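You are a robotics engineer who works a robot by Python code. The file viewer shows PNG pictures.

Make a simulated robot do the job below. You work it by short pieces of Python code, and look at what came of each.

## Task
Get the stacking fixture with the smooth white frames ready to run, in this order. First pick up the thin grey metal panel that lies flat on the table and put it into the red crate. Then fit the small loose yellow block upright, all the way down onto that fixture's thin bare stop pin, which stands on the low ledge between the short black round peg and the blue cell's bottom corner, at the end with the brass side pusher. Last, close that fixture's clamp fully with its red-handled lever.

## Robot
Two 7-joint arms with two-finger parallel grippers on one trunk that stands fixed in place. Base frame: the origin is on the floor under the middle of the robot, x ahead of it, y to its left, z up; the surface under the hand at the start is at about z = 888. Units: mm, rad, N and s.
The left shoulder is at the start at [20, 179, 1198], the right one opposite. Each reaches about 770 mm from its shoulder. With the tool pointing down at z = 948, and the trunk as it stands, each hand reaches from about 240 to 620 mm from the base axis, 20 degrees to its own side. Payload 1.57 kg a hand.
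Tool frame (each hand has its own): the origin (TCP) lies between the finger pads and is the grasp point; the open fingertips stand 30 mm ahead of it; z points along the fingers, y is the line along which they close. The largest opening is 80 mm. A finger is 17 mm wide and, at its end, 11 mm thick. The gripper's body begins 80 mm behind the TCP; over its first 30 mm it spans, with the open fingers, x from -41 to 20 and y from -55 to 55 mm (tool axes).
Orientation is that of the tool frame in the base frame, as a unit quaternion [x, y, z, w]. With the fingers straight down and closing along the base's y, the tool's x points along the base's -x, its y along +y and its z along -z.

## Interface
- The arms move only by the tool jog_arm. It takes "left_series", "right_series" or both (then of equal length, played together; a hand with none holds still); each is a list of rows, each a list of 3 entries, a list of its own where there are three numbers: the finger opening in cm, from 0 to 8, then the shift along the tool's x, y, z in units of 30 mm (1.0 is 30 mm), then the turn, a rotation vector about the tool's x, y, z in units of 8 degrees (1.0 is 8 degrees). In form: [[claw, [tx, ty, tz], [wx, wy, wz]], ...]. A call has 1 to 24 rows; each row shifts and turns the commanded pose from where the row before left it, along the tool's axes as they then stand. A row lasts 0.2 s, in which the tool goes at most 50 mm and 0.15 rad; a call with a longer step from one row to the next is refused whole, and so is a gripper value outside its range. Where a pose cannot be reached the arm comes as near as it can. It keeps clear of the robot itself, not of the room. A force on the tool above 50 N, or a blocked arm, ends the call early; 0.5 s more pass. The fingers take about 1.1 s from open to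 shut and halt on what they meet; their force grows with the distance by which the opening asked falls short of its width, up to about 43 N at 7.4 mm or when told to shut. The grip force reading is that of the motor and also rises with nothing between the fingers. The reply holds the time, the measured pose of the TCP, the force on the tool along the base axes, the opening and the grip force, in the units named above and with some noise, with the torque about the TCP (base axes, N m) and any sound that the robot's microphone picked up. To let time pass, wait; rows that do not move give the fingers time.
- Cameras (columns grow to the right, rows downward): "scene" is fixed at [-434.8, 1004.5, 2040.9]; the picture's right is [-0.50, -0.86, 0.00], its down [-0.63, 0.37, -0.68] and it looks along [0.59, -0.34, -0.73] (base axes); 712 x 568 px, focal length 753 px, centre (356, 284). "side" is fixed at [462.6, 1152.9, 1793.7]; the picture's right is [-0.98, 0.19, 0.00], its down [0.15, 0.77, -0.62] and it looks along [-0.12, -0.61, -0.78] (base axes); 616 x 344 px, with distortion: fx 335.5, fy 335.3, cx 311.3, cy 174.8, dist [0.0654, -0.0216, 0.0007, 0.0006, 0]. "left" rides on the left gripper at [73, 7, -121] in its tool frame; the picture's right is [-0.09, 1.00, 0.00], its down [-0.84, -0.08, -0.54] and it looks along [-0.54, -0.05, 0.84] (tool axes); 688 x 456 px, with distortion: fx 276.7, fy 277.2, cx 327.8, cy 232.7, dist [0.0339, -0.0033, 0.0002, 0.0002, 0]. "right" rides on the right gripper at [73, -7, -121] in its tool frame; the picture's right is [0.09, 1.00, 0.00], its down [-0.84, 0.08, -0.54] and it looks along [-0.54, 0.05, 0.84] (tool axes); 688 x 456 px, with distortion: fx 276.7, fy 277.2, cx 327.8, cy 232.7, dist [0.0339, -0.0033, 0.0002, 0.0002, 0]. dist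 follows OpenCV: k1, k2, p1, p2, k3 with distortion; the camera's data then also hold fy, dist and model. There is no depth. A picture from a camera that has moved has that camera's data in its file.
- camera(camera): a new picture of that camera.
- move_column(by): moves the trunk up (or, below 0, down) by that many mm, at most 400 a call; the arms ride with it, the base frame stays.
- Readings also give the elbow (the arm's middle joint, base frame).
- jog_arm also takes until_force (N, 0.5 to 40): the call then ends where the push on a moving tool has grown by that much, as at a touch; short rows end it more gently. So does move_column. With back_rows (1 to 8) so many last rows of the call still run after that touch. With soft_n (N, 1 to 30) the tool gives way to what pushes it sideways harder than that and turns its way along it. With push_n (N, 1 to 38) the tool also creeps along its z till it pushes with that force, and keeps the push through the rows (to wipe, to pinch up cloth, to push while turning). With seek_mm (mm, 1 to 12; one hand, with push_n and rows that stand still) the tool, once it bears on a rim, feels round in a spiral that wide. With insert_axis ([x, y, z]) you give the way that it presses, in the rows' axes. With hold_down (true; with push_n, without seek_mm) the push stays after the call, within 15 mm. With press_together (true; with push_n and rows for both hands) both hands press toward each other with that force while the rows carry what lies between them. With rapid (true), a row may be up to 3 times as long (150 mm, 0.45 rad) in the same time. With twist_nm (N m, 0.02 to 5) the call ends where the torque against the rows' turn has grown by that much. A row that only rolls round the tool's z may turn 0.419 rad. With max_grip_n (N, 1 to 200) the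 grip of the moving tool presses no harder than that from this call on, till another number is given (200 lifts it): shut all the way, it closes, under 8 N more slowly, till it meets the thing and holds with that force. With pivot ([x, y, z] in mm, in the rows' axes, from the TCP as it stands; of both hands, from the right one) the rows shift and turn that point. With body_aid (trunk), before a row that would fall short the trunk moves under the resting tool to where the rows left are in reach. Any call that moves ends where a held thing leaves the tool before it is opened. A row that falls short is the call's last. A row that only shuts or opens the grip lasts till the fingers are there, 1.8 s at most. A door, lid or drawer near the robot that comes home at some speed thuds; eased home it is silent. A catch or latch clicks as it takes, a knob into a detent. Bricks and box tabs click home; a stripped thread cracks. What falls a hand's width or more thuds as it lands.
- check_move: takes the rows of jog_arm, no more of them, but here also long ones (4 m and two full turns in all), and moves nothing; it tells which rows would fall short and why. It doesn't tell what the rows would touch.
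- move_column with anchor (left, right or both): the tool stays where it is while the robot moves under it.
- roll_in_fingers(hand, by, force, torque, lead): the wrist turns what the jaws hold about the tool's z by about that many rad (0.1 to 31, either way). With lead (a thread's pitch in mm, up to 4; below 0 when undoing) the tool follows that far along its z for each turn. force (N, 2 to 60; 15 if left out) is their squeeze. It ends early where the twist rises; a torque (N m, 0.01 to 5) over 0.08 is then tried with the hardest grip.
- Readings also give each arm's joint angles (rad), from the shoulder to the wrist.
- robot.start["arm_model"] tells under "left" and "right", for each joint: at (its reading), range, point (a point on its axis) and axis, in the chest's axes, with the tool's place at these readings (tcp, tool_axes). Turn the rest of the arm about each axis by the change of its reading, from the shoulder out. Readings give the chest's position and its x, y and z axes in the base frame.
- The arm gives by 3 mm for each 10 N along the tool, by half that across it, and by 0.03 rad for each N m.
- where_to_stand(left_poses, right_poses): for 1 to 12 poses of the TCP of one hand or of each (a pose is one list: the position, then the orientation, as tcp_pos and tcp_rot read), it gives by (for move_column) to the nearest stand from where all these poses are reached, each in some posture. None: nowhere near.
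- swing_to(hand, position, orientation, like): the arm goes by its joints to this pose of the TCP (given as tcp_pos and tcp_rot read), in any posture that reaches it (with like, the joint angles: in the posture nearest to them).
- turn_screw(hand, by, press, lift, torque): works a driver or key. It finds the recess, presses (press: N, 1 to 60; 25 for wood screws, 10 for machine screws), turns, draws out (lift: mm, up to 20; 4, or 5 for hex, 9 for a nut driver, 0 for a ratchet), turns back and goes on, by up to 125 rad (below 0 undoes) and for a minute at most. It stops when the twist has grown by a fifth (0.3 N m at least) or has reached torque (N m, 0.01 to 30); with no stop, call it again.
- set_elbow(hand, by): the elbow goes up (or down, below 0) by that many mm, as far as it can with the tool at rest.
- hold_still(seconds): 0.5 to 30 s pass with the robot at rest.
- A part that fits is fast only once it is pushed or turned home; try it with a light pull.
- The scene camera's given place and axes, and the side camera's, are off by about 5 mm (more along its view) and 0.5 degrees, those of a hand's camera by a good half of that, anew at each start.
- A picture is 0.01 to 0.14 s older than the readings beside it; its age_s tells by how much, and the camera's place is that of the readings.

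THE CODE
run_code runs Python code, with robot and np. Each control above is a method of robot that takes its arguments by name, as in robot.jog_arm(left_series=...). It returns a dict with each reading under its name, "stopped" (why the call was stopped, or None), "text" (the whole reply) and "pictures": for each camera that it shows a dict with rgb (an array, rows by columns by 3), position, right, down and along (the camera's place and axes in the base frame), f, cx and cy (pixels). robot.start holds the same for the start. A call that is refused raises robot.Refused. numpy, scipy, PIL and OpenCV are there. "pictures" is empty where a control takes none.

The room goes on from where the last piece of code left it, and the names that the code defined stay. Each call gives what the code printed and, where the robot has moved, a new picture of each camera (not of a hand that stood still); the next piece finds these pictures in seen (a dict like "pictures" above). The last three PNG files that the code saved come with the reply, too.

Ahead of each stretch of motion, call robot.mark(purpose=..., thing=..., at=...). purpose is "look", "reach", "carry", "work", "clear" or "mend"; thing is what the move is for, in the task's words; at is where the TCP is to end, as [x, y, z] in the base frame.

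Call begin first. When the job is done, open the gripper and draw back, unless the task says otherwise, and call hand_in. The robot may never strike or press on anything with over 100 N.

Request:
begin()

```text
The code runs in /workdir/runs/start0.
t: 0.0
left_tcp_pos: [272.2, 410.1, 1281.7]
left_tcp_rot: [0.0, 1.0, 0.0, 0.0]
left_contact_force: [0.3, 0.3, -0.5]
left_wrist_torque: [0.01, -0.01, 0.02]
left_finger_gap: 79.8
left_gripper_force: 0.1
left_joint angles: [0.108, 2.185, 0.286, 1.491, 2.201, -1.958, 0.105]
left_elbow: [30.6, 410.7, 1375.1]
right_tcp_pos: [393.1, 73.8, 1307.0]
right_tcp_rot: [0.001, 1.0, 0.001, 0.001]
right_contact_force: [-0.8, 0.4, -0.3]
right_wrist_torque: [-0.02, -0.03, -0.01]
right_finger_gap: 80.0
right_gripper_force: 0.1
right_joint angles: [2.318, -0.195, -1.705, 0.592, -0.901, 2.011, -2.251]
right_elbow: [228.3, -93.0, 1385.6]
trunk travel left (down, up): [-252.0, 318.0]
chest position: [-0.2, 0.0, 1198.7]
chest axes: [[1.0, 0.0, 0.0], [0.0, 1.0, 0.0], [0.0, 0.0, 1.0]]
at 0 s; pictures: scene, right, left, side
```

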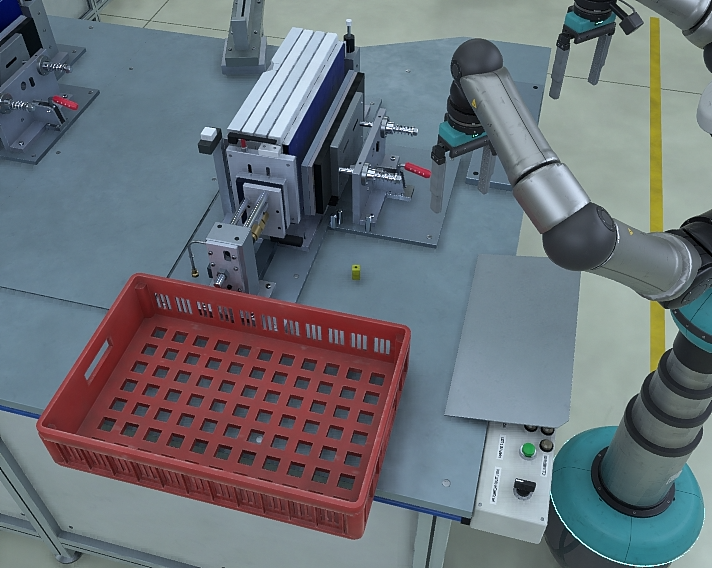

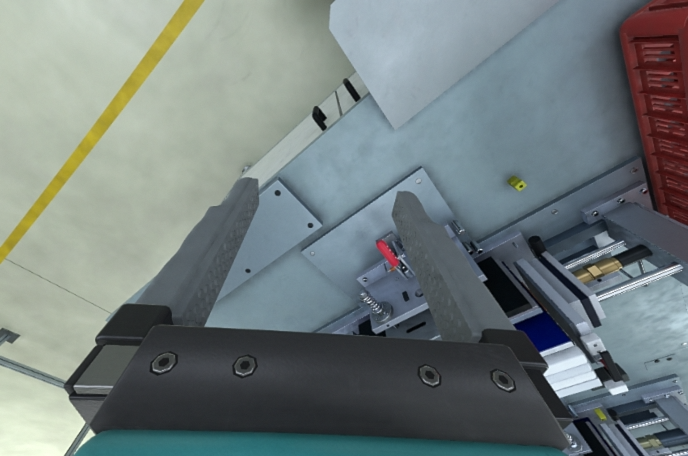

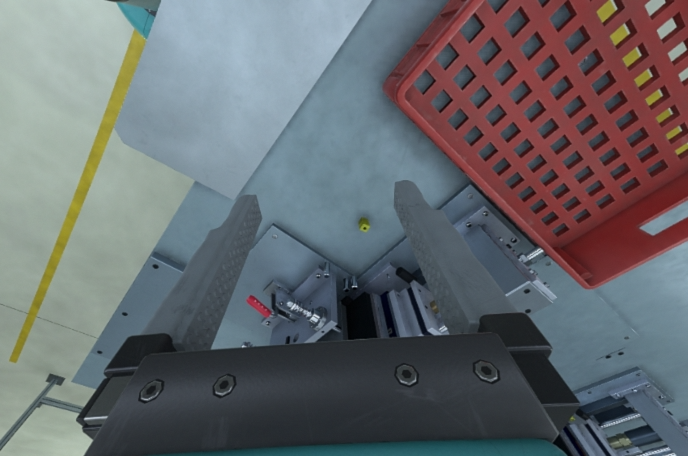

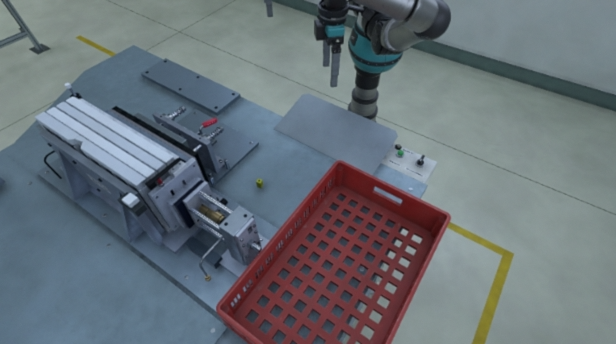

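```python
import cv2, os
from PIL import Image
from scipy.spatial.transform import Rotation as Rot
print(robot.start.keys())
P=robot.start['pictures']
for k,v in P.items():
    print(k,{a:(b if a!='rgb' else b.shape) for a,b in v.items()})
print(robot.start['arm_model'])
def crop(pic,box,s,name,grid=None):
    im=pic['rgb'] if isinstance(pic,dict) else pic
    x0,y0,x1,y1=box
    c=im[y0:y1,x0:x1]
    c=cv2.resize(np.ascontiguousarray(c),None,fx=s,fy=s,interpolation=cv2.INTER_CUBIC)
    if grid:
        for x in range((x0//grid+1)*grid,x1,grid):
            X=int((x-x0+.5)*s); cv2.line(c,(X,0),(X,8),(255,255,0),1); cv2.putText(c,str(x),(X-12,20),0,0.4,(255,255,0),1)
        for y in range((y0//grid+1)*grid,y1,grid):
            Y=int((y-y0+.5)*s); cv2.line(c,(0,Y),(8,Y),(255,255,0),1); cv2.putText(c,str(y),(10,Y+4),0,0.4,(255,255,0),1)
    Image.fromarray(c).save(name)
    return c
crop(P['scene'],(170,10,470,320),4,'a.png',20)
crop(P['side'],(20,60,300,300),4,'b.png',20)
crop(P['left'],(230,180,560,360),4,'c.png',20)
```

```text
dict_keys(['stopped', 'text', 't', 'left_tcp_pos', 'left_tcp_rot', 'left_contact_force', 'left_wrist_torque', 'left_finger_gap', 'left_gripper_force', 'left_joint angles', 'left_elbow', 'right_tcp_pos', 'right_tcp_rot', 'right_contact_force', 'right_wrist_torque', 'right_finger_gap', 'right_gripper_force', 'right_joint angles', 'right_elbow', 'trunk travel left (down, up)', 'chest position', 'chest axes', 'pictures', 'arm_model'])
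scene {'position': array([-434.8, 1004.5, 2040.9]), 'right': array([-0.5024, -0.8646,  0.    ]), 'down': array([-0.6334,  0.3681, -0.6807]), 'along': array([ 0.5885, -0.342 , -0.7326]), 'f': 752.8, 'cx': 356.0, 'cy': 284.0, 'age_s': 0.115, 'rgb': (568, 712, 3)}
right {'position': array([ 320.6,   68.1, 1427.6]), 'right': array([-9.070e-02,  9.959e-01,  8.000e-04]), 'down': array([0.8364, 0.0758, 0.5428]), 'along': array([ 0.5406,  0.0499, -0.8398]), 'f': 276.7, 'cx': 327.8, 'cy': 232.7, 'fy': 277.2, 'dist': array([ 0.0339, -0.0033,  0.0002,  0.0002,  0.    ]), 'model': 'radial', 'age_s': 0.137, 'rgb': (456, 688, 3)}
left {'position': array([ 197.2,  416.1, 1403.4]), 'right': array([0.0909, 0.9959, 0.002 ]), 'down': array([ 0.8361, -0.0774,  0.5431]), 'along': array([ 0.5409, -0.0476, -0.8397]), 'f': 276.7, 'cx': 327.8, 'cy': 232.7, 'fy': 277.2, 'dist': array([ 0.0339, -0.0033,  0.0002,  0.0002,  0.    ]), 'model': 'radial', 'age_s': 0.105, 'rgb': (456, 688, 3)}
side {'position': array([ 462.6, 1152.9, 1793.7]), 'right': array([-0.9818,  0.1899,  0.    ]), 'down': array([ 0.1483,  0.7664, -0.625 ]), 'along': array([-0.1187, -0.6136, -0.7807]), 'f': 335.5, 'cx': 311.3, 'cy': 174.8, 'fy': 335.3, 'dist': array([ 0.0654, -0.0216,  0.0007,  0.0006,  0.    ]), 'model': 'radial', 'age_s': 0.123, 'rgb': (344, 616, 3)}
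{'left': {'at': [0.10856, 2.18602, 0.28676, 1.49086, 2.20016, -1.95843, 0.10542], 'range': [[-1.15192, 2.96706], [-0.40143, 2.56563], [-2.56563, 2.56563], [0.03491, 2.51327], [-2.86234, 2.86234], [-2.00713, 2.00713], [-3.00197, 3.00197]], 'point': [[20.0, 113.2, 0.0], [20.0, 179.2, 0.0], [14.5, 250.6, 50.1], [28.1, 412.4, 176.5], [103.4, 427.4, 224.5], [271.7, 409.6, 293.6], [271.7, 409.6, 238.6]], 'axis': [[0.0, -1.0, 0.0], [0.9941, 0.0, 0.1083], [0.0625, -0.8167, -0.5737], [0.3661, 0.5535, -0.7481], [-0.9205, 0.0975, -0.3783], [-0.1052, -0.9945, -0.0005], [-0.0004, -0.0005, 1.0]], 'slides': [False, False, False, False, False, False, False], 'tcp': [271.7, 409.7, 83.6], 'tool_axes': [[-1.0, -0.0001, -0.0004], [-0.0001, 1.0, 0.0005], [0.0004, 0.0005, -1.0]]}, 'right': {'at': [2.31867, -0.19513, -1.70571, 0.59079, -0.90042, 2.00992, -2.25217], 'range': [[-1.15192, 2.96706], [-0.40143, 2.56563], [-2.56563, 2.56563], [0.03491, 2.51327], [-2.86234, 2.86234], [-2.00713, 2.00713], [-3.00197, 3.00197]], 'point': [[20.0, -113.2, 0.0], [20.0, -179.2, 0.0], [82.8, -162.3, 58.3], [228.0, -95.2, 187.8], [289.6, -54.6, 240.4], [393.7, 73.8, 318.3], [393.8, 73.9, 263.3]], 'axis': [[0.0, -1.0, 0.0], [0.6801, 0.0, -0.7331], [0.7192, 0.1939, 0.6672], [-0.693, 0.132, 0.7087], [0.5698, 0.7025, 0.4263], [-0.7766, 0.63, -0.0001], [0.0009, 0.0009, -1.0]], 'slides': [False, False, False, False, False, False, False], 'tcp': [393.9, 74.0, 108.3], 'tool_axes': [[-1.0, 0.0002, -0.0009], [0.0002, 1.0, 0.0009], [0.0009, 0.0009, -1.0]]}}
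at 0 s; pictures: a.png, b.png, c.png
```

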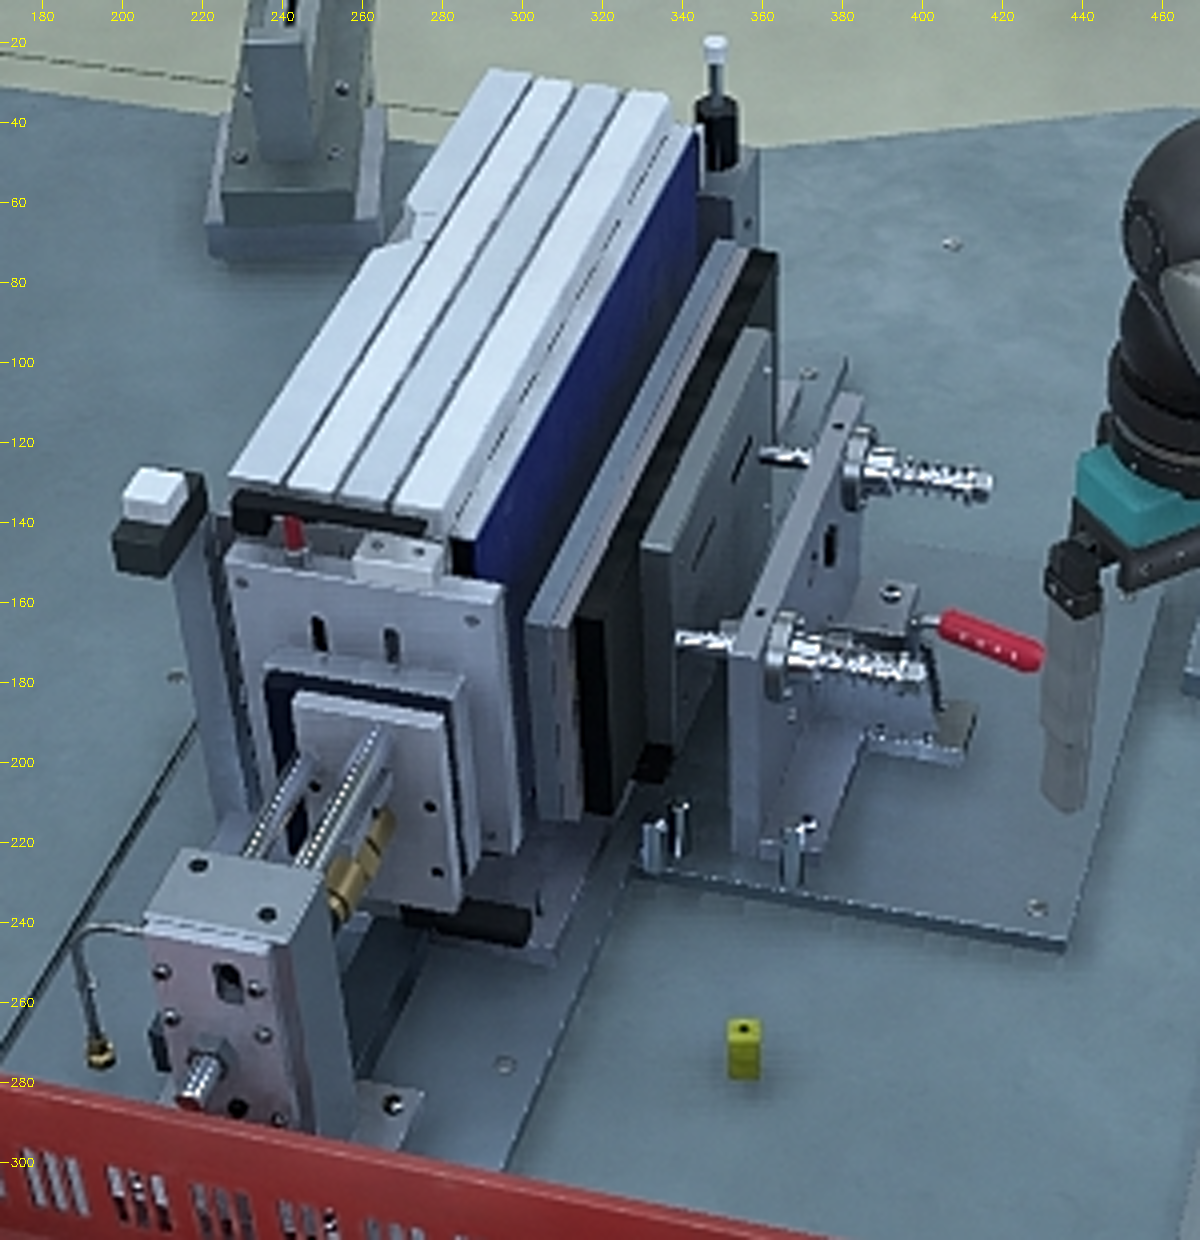

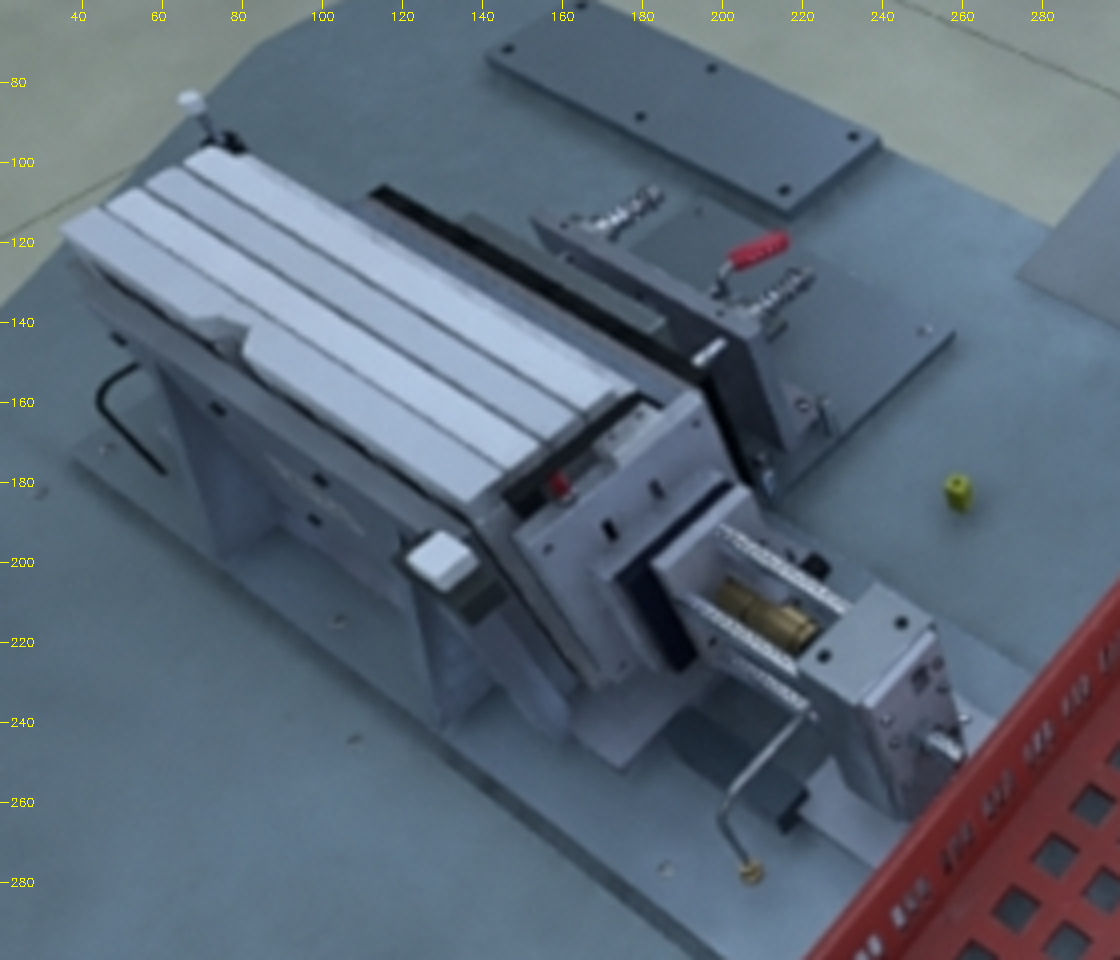

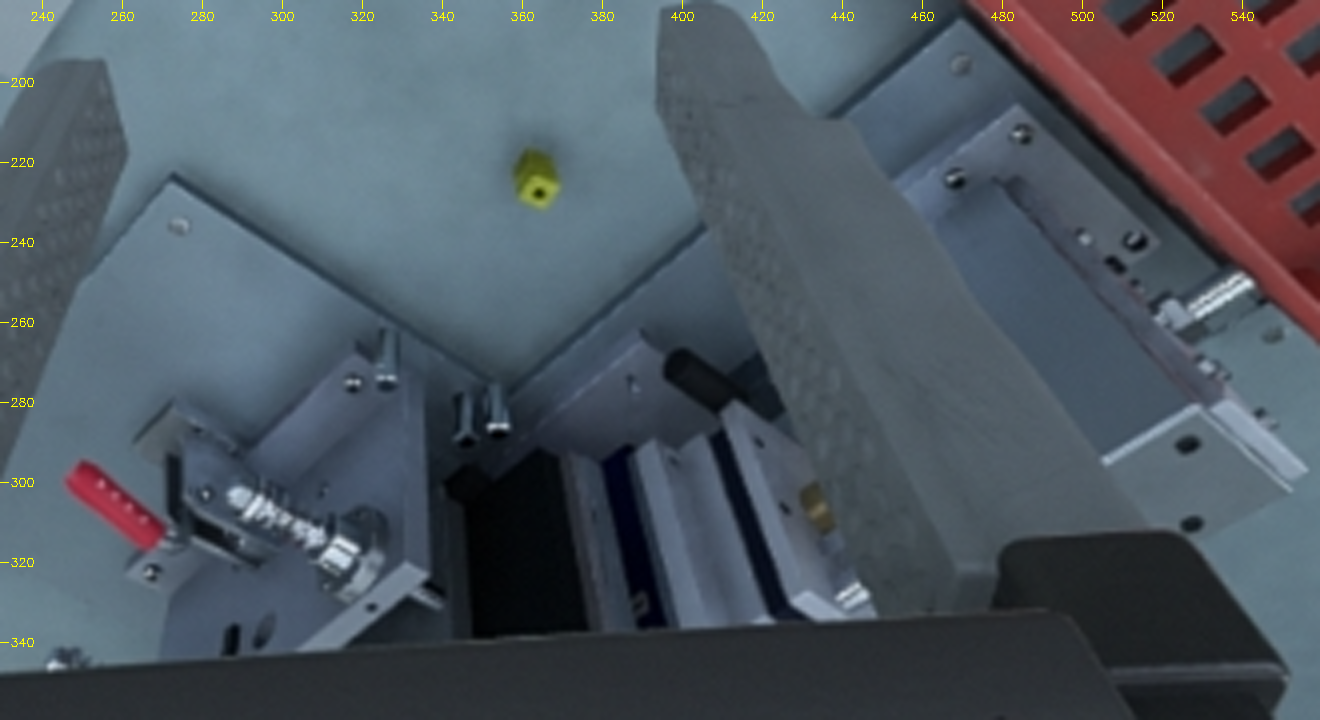

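```python
def avgpic(cam,n=8):
    ims=[];p=None;ps=[];rs=[]
    for i in range(n):
        r=robot.camera(camera=cam); p=r['pictures'][cam]; ims.append(p['rgb'].astype(np.float32)); ps.append(p['position']); rs.append([p['right'],p['down'],p['along']])
    q=dict(p); q['rgb']=np.clip(np.mean(ims,0)+.5,0,255).astype(np.uint8); q['fl']=np.mean(ims,0)
    q['position']=np.mean(ps,0); M=np.mean(rs,0); u,_,vt=np.linalg.svd(M); M=u@vt
    q['right'],q['down'],q['along']=M
    return q
def Kof(p): return np.array([[p['f'],0,p['cx']],[0,p.get('fy',p['f']),p['cy']],[0,0,1.]])
def Dof(p): return np.array(p.get('dist',np.zeros(5)),float)
def Mof(p): return np.array([p['right'],p['down'],p['along']],float)
def ray(p,uv):
    n=cv2.undistortPoints(np.array([[uv]],float),Kof(p),Dof(p))[0,0]
    d=Mof(p).T@np.array([n[0],n[1],1.]); return np.array(p['position'],float),d/np.linalg.norm(d)
def onz(p,uv,z):
    o,d=ray(p,uv); return o+d*(z-o[2])/d[2]
def proj(p,X):
    X=np.atleast_2d(np.array(X,float)); c=(X-p['position'])@Mof(p).T
    uv,_=cv2.projectPoints(c,np.zeros(3),np.zeros(3),Kof(p),Dof(p)); return uv[:,0].squeeze()
def tri(*obs):
    A=np.zeros((3,3));b=np.zeros(3)
    for p,uv in obs:
        o,d=ray(p,uv); Q=np.eye(3)-np.outer(d,d); A+=Q;b+=Q@o
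    X=np.linalg.solve(A,b)
    return X,[np.round(proj(p,X)-uv,1) for p,uv in obs]
np.set_printoptions(precision=3,suppress=True,linewidth=160)
S0={c:avgpic(c,8) for c in ['scene','side','left','right']}
r=robot.camera(camera='left');print(r['text'])
def gam(p,g=0.6): return (255*(p['fl']/255)**g).astype(np.uint8)
crop(gam(S0['scene']),(255,190,375,290),10,'a.png',10)
crop(gam(S0['left']),(335,205,455,345),8,'b.png',10)
crop(gam(S0['right']),(340,160,620,360),5,'c.png',20)
```

```text
taken
at 0 s; pictures: a.png, b.png, c.png
```

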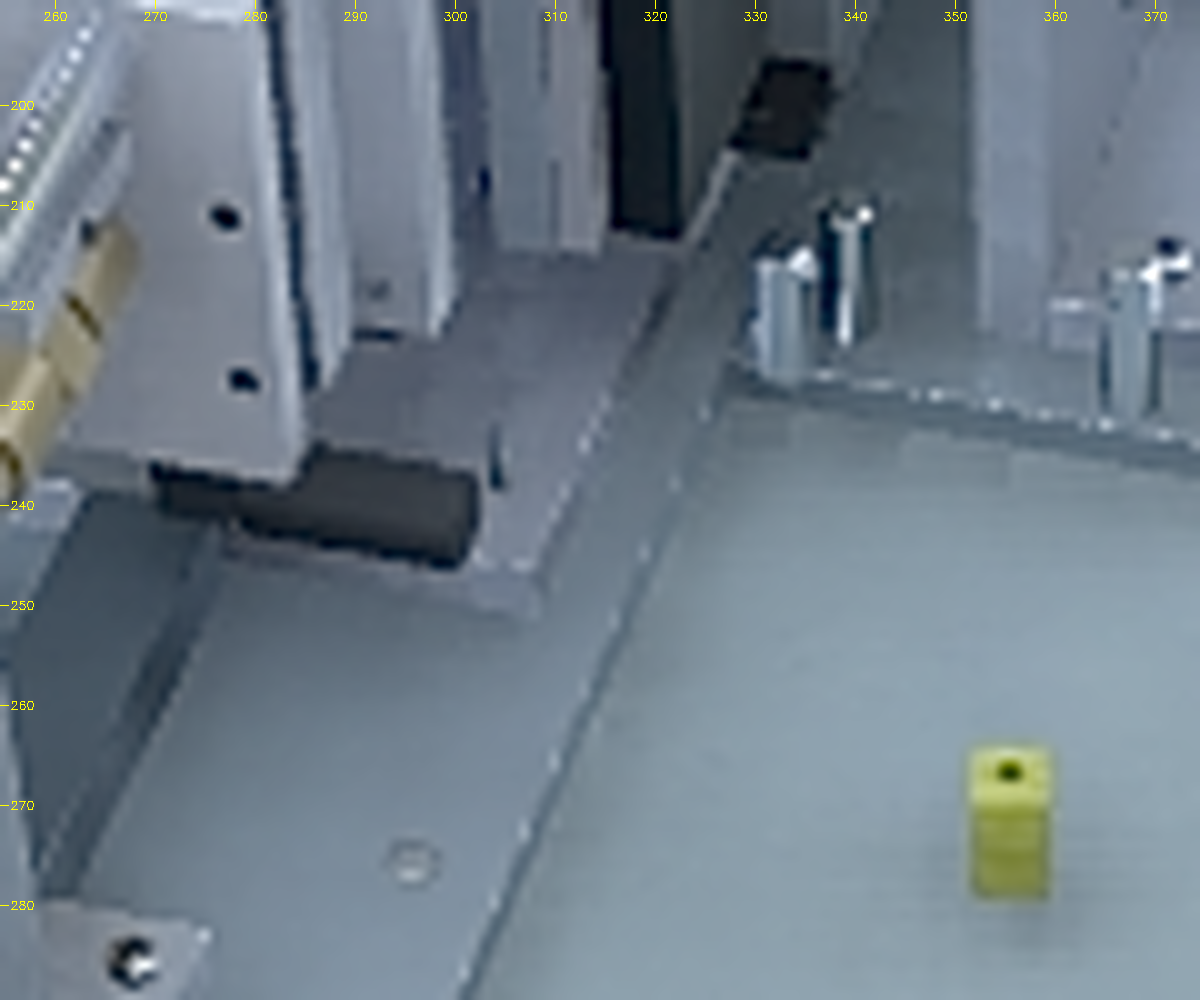

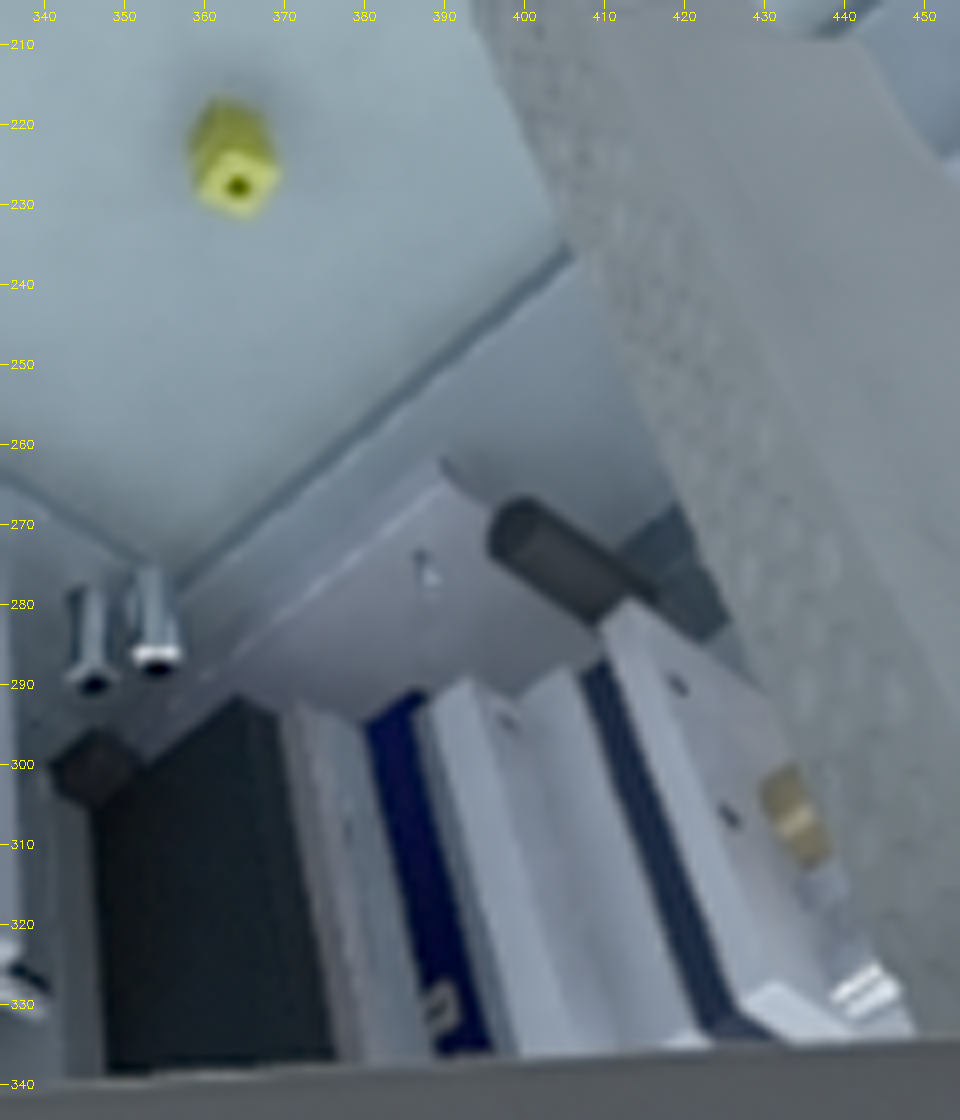

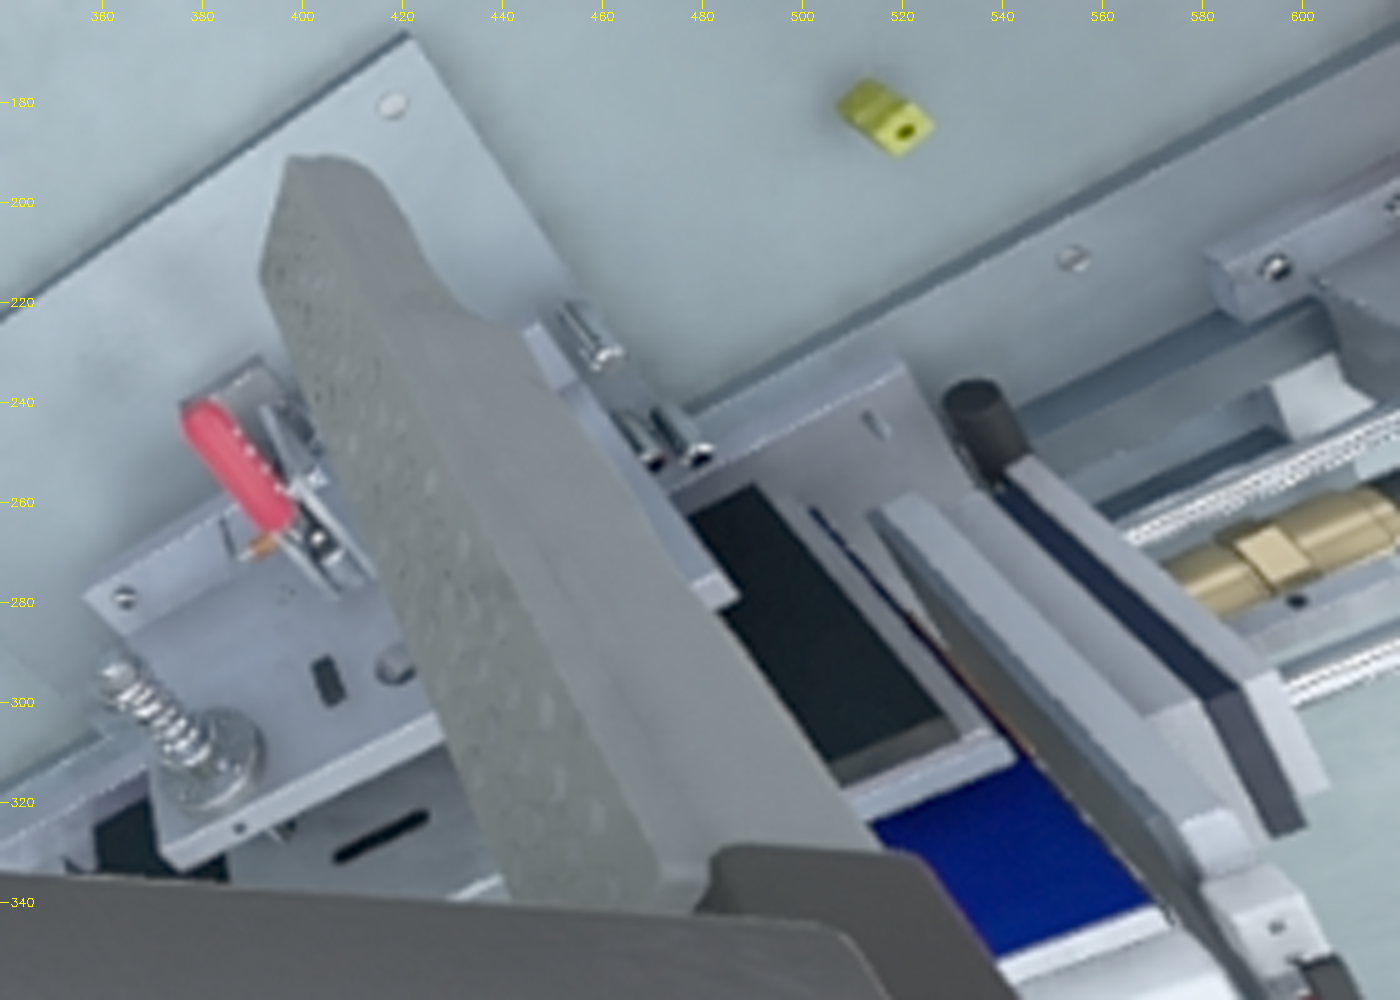

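```python
sc,sd,L0,R0=S0['scene'],S0['side'],S0['left'],S0['right']
print('block top',tri((sc,(355.4,266.6)),(L0,(364.2,227.8)),(R0,(520.6,185.8)),(sd,(259,180.7))))
print('screw1',tri((sc,(428.7,236.2)),(L0,(274.2,235.8)),(R0,(418.3,180.6)),(sd,(250.7,142))))
print('screw2',tri((sc,(295.5,275.7)),(R0,(554.2,211.3))))
print('screw3',tri((sc,(267.6,285.6)),(R0,(594.7,213)),(L0,(468,224))))
print('pin base',tri((sc,(304.2,238)),(R0,(513,242.8)),(L0,(387,274))))
print('pin top',tri((sc,(303.8,231.7)),(R0,(516.7,246.3)),(L0,(388.5,277))))
print('lever end',tri((sc,(430,174)),(R0,(379,241)),(L0,(248,297)),(sd,(216,119.5))))
print('lever root',tri((sc,(405,165.5)),(R0,(395.5,264)),(L0,(268.5,314.5)),(sd,(202,124.5))))
crop(sc,(420,230,620,560),4,'a.png',20)
crop(sd,(255,70,470,240),6,'b.png',20)
crop(R0,(220,0,580,200),4,'c.png',20)
```

```text
block top (array([503.635, 460.984, 923.399]), [array([-0.2,  1. ]), array([-1.4,  1. ]), array([ 1.5, -0.3]), array([-0.2,  0.1])])
screw1 (array([515.877, 268.51 , 909.249]), [array([0.1, 0.6]), array([-1.9,  1.4]), array([1.1, 0.1]), array([0.2, 0.7])])
screw2 (array([562.29 , 570.473, 903.021]), [array([0.2, 0.2]), array([0.1, 0.3])])
screw3 (array([536.901, 651.961, 921.341]), [array([-2.9,  6.8]), array([13.3, -5.1]), array([-12.4,  10.6])])
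pin base (array([637.885, 511.329, 917.988]), [array([-0.4,  1.2]), array([1., 0.]), array([-1.3,  0.9])])
pin top (array([636.98 , 511.16 , 933.156]), [array([-0.1,  2.6]), array([1.4, 0.2]), array([-1.7,  2.1])])
lever end (array([623.703, 199.774, 976.016]), [array([-0.5,  1.5]), array([0.9, 1. ]), array([-2.5,  1.3]), array([0.2, 0.5])])
lever root (array([666.094, 238.881, 990.857]), [array([-0.2, -0. ]), array([0.6, 0.8]), array([-2.2,  1.4]), array([0.9, 1.4])])
at 0 s; pictures: a.png, b.png, c.png
```

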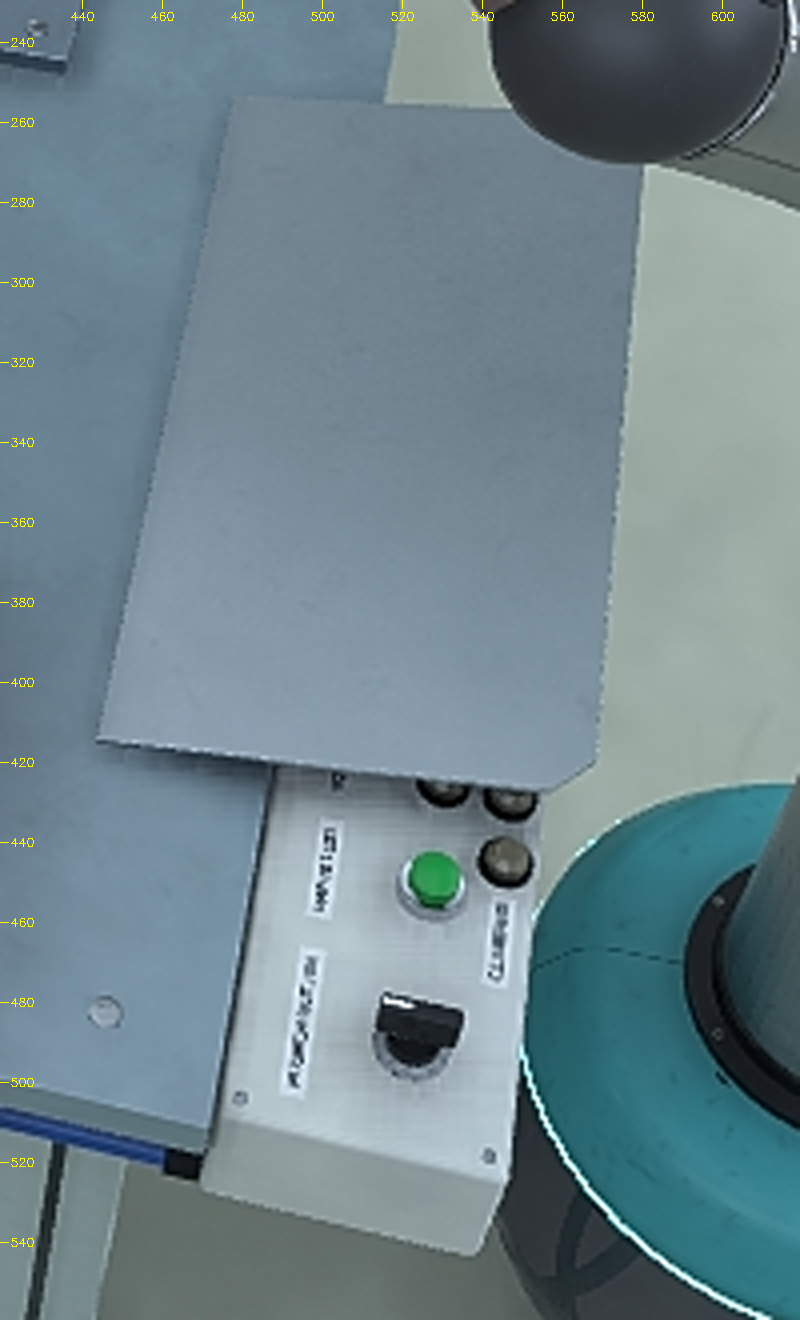

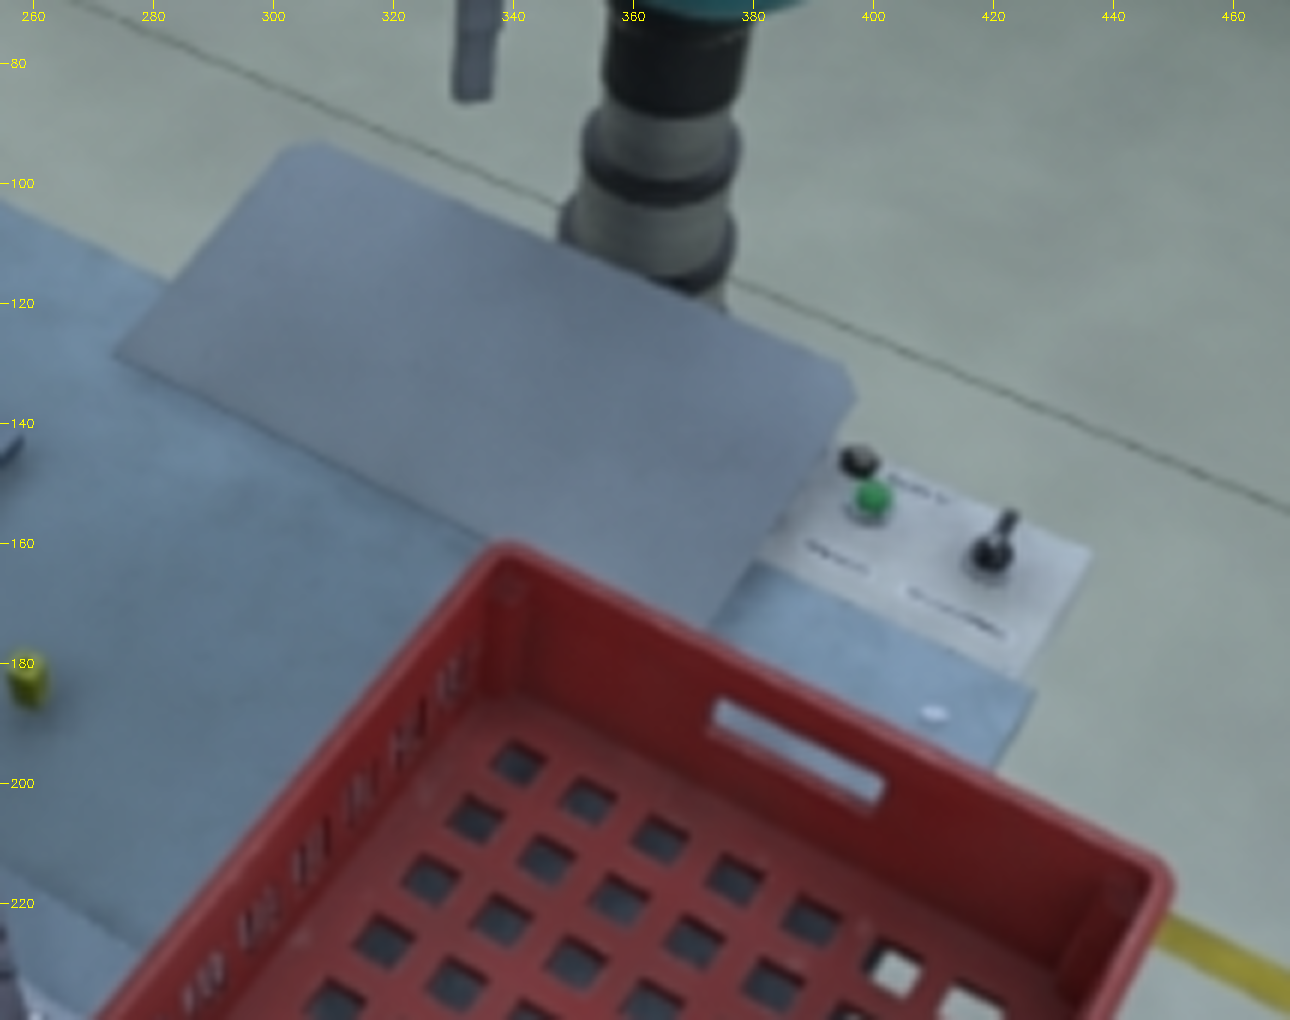

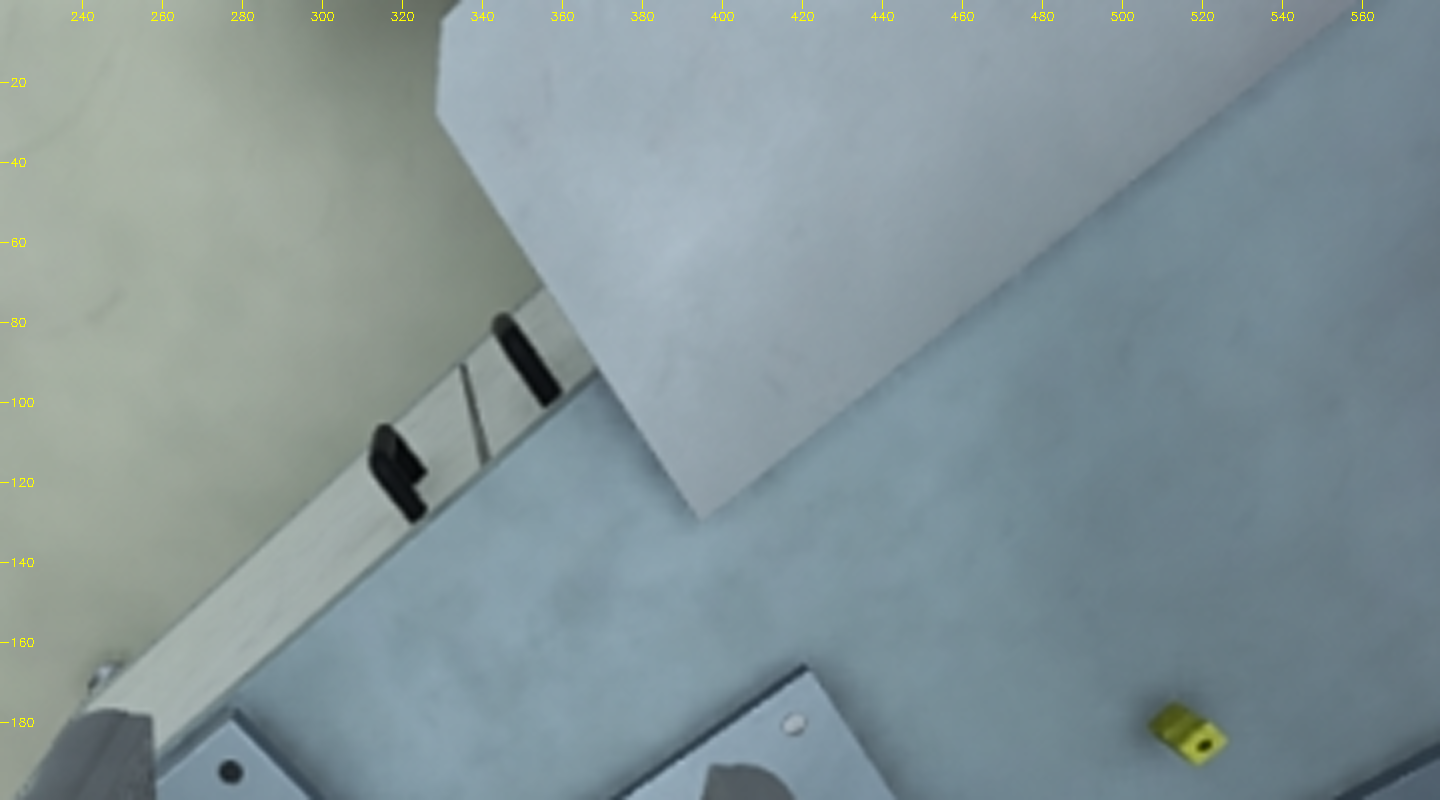

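```python
crop(L0,(60,0,400,300),4,'a.png',20)
crop(L0,(370,0,688,310),4,'b.png',20)
crop(sc,(20,250,440,560),3,'c.png',20)
```

```text
at 0 s; pictures: a.png, b.png, c.png
```

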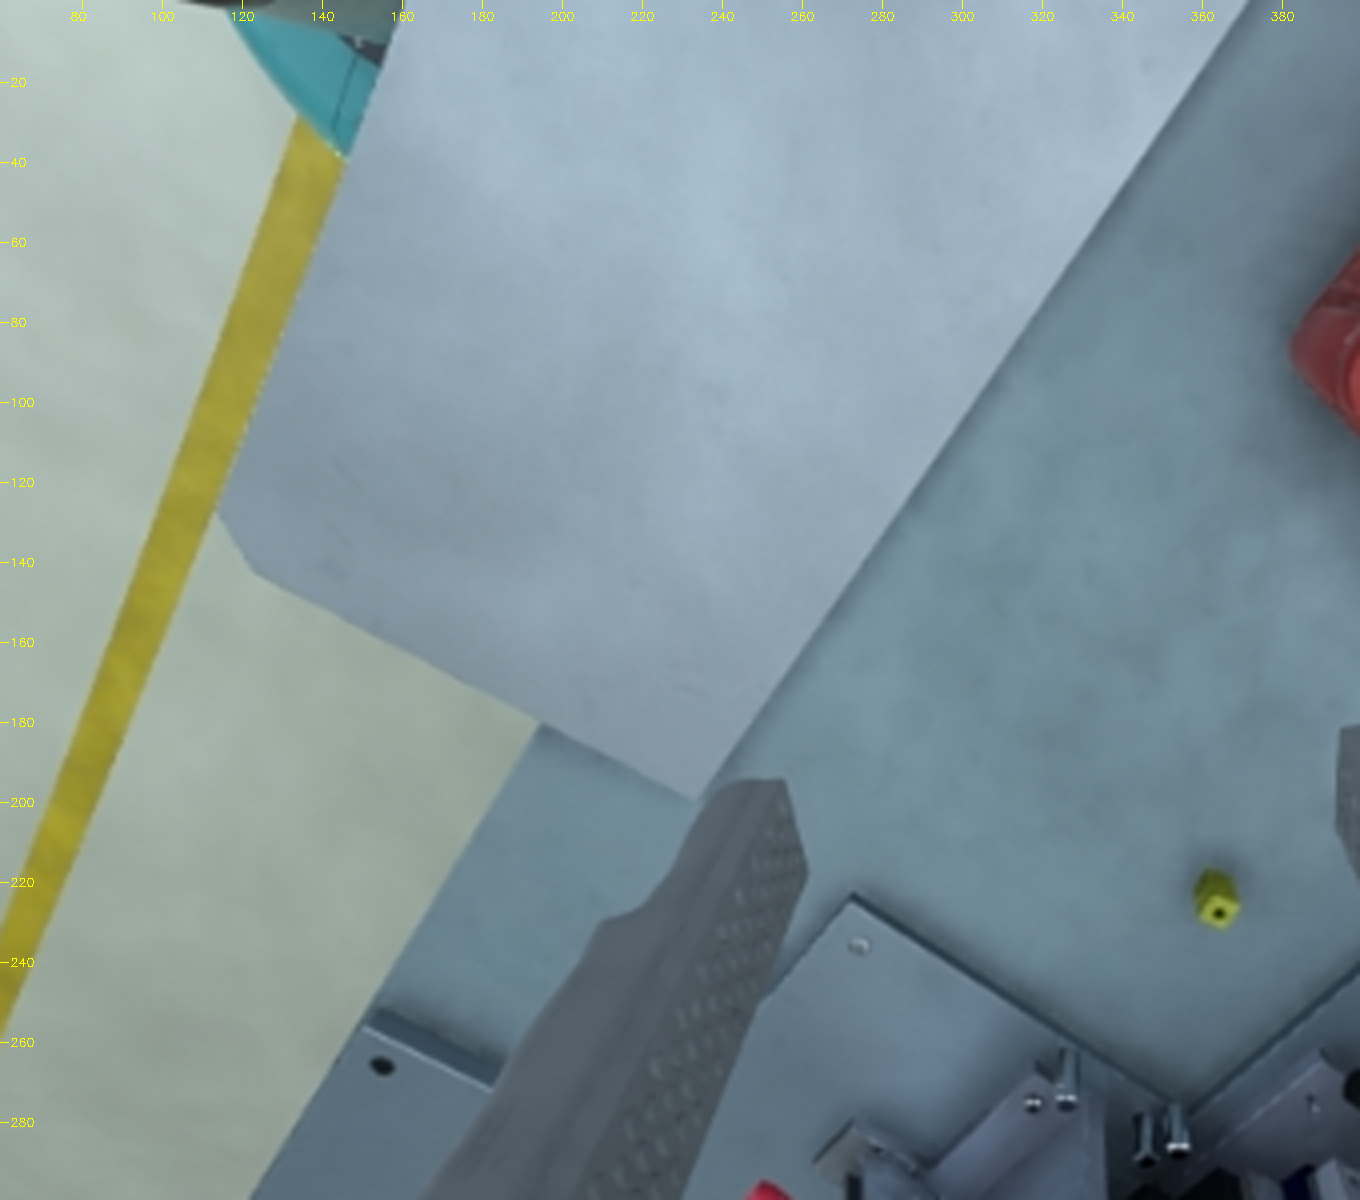

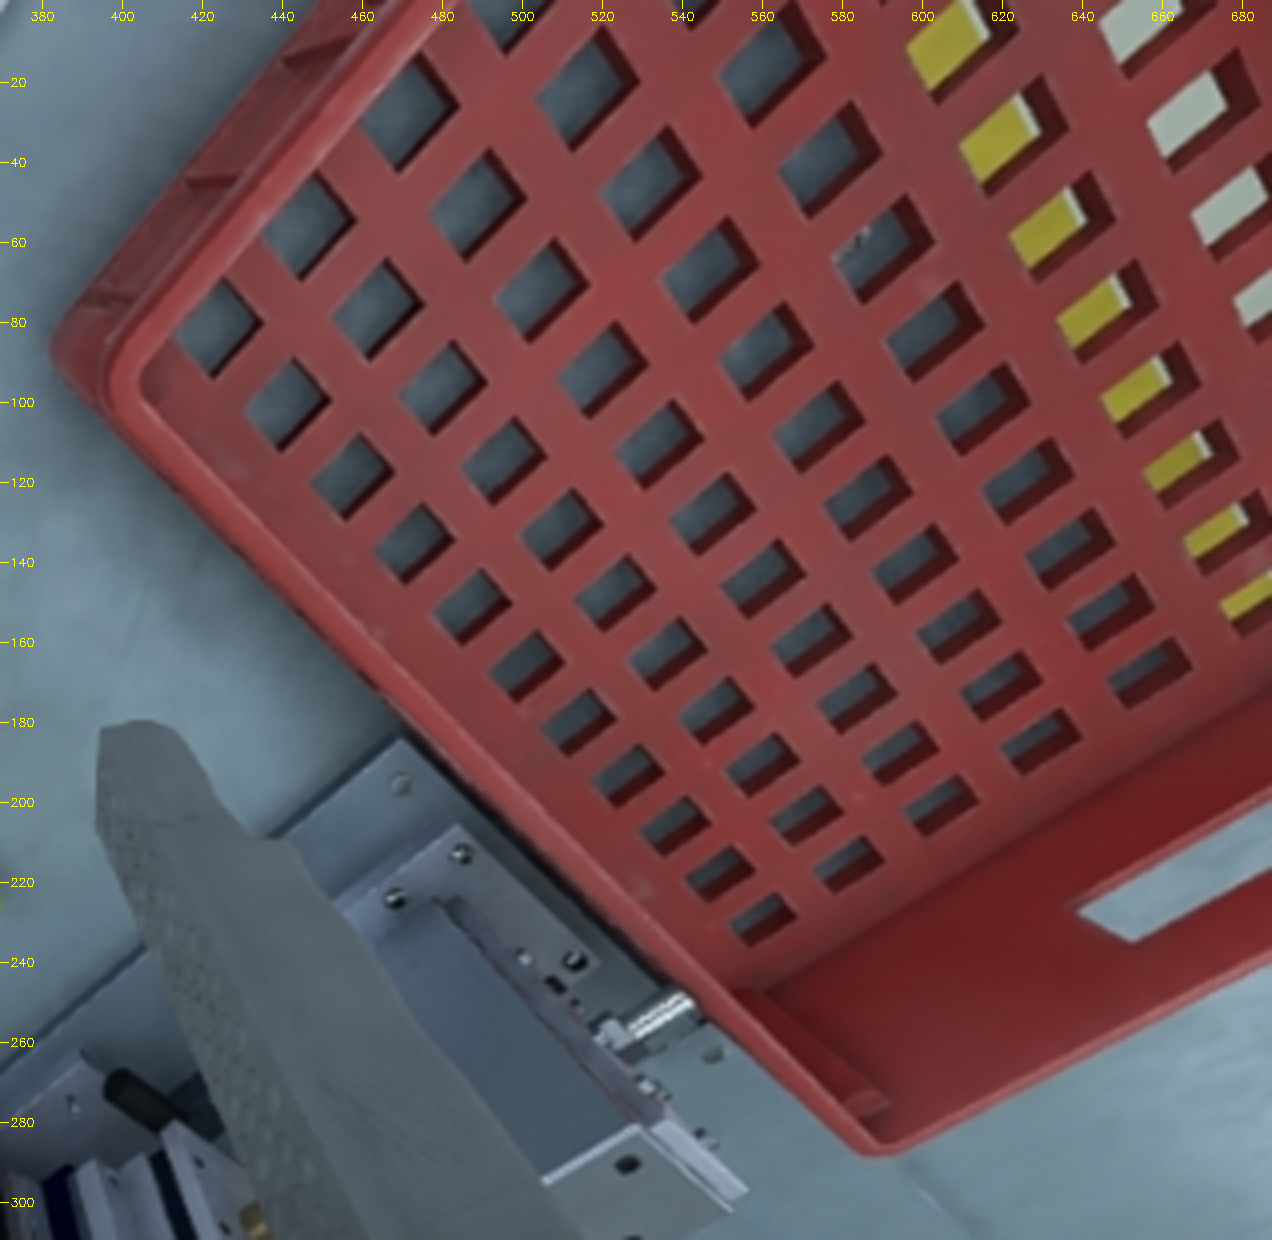

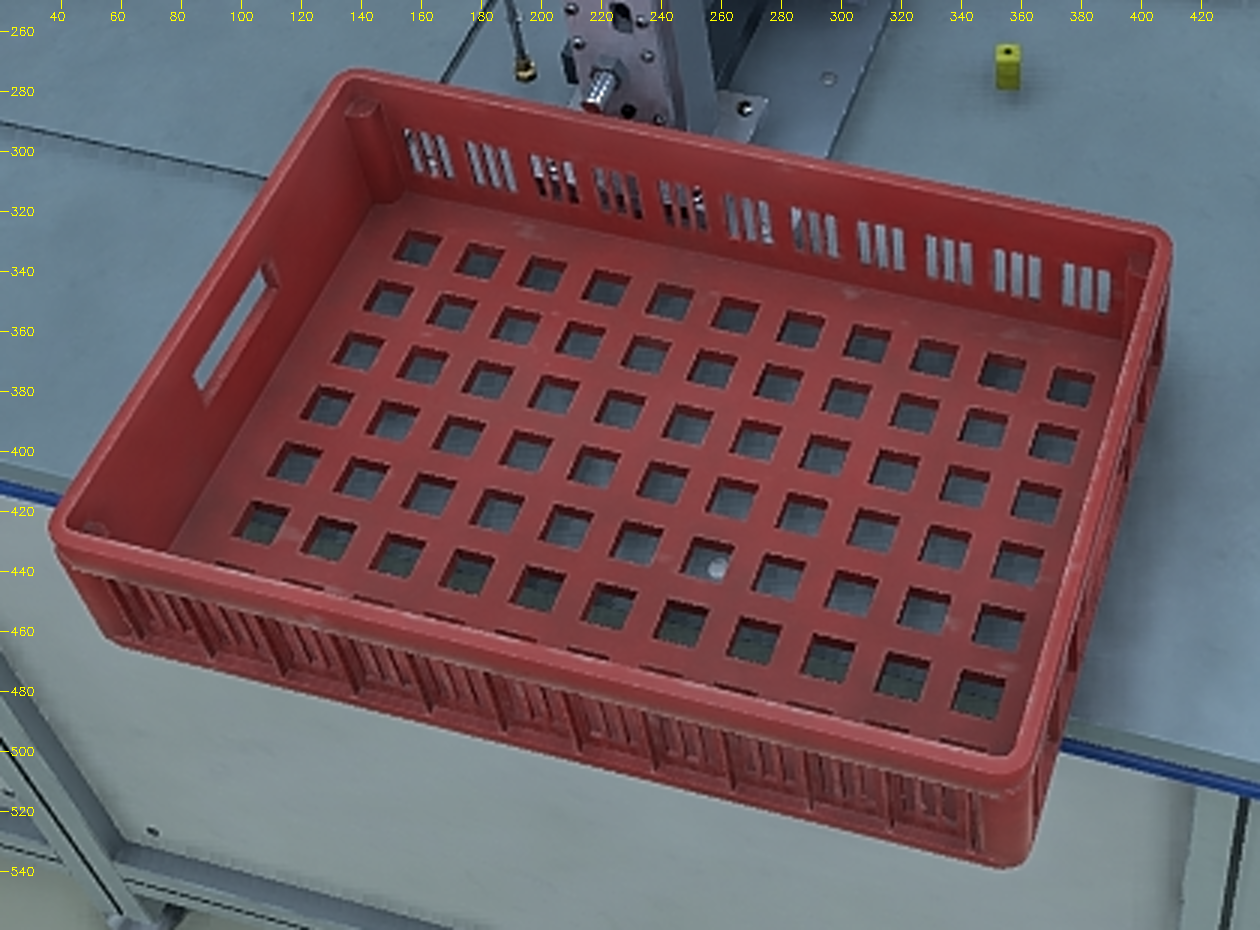

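```python
from scipy.optimize import least_squares
from scipy import ndimage as ndi
def holes(p,thr):
    f=p['fl']; red=(f[...,0]>thr)&(f[...,0]>1.45*f[...,1])
    lab,n=ndi.label(~red); out=[]
    for i,sl in enumerate(ndi.find_objects(lab)):
        m=lab[sl]==i+1
        if 25<m.sum()<900:
            yy,xx=np.nonzero(m); out.append((xx.mean()+sl[1].start,yy.mean()+sl[0].start,m.sum()))
    return np.array(out),red
for nm,p,pts in [('sc',sc,[(366,385),(377,373),(200,360)]),('L',L0,[(440,80),(575,12),(560,215)]),('sd',sd,[(345,205),(300,280)])]:
    print(nm,[p['rgb'][y,x] for x,y in pts])
h00=tri((sc,(376.8,378.5)),(L0,(424,81.5)),(sd,(341,196.7)));print(h00)
h100=tri((sc,(158.7,331.8)),(L0,(560,229)));print(h100)
h44=tri((sc,(255,436)),(L0,(590.5,62)));print(h44)
```

```text
sc [array([126,  59,  61], dtype=uint8), array([86, 34, 36], dtype=uint8), array([134,  65,  68], dtype=uint8)]
L [array([135,  72,  73], dtype=uint8), array([77, 31, 31], dtype=uint8), array([129,  58,  59], dtype=uint8)]
sd [array([110,  51,  55], dtype=uint8), array([56, 36, 43], dtype=uint8)]
(array([250.909, 562.644, 907.906]), [array([-0.4,  0.2]), array([-0.3,  0.3]), array([ 0.1, -0.2])])
(array([554.757, 870.018, 907.958]), [array([0.7, 1.2]), array([0.4, 1.2])])
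(array([252.375, 806.46 , 906.902]), [array([0.4, 0.4]), array([0.3, 0.6])])
at 0 s; pictures: none, as the robot has not moved
```

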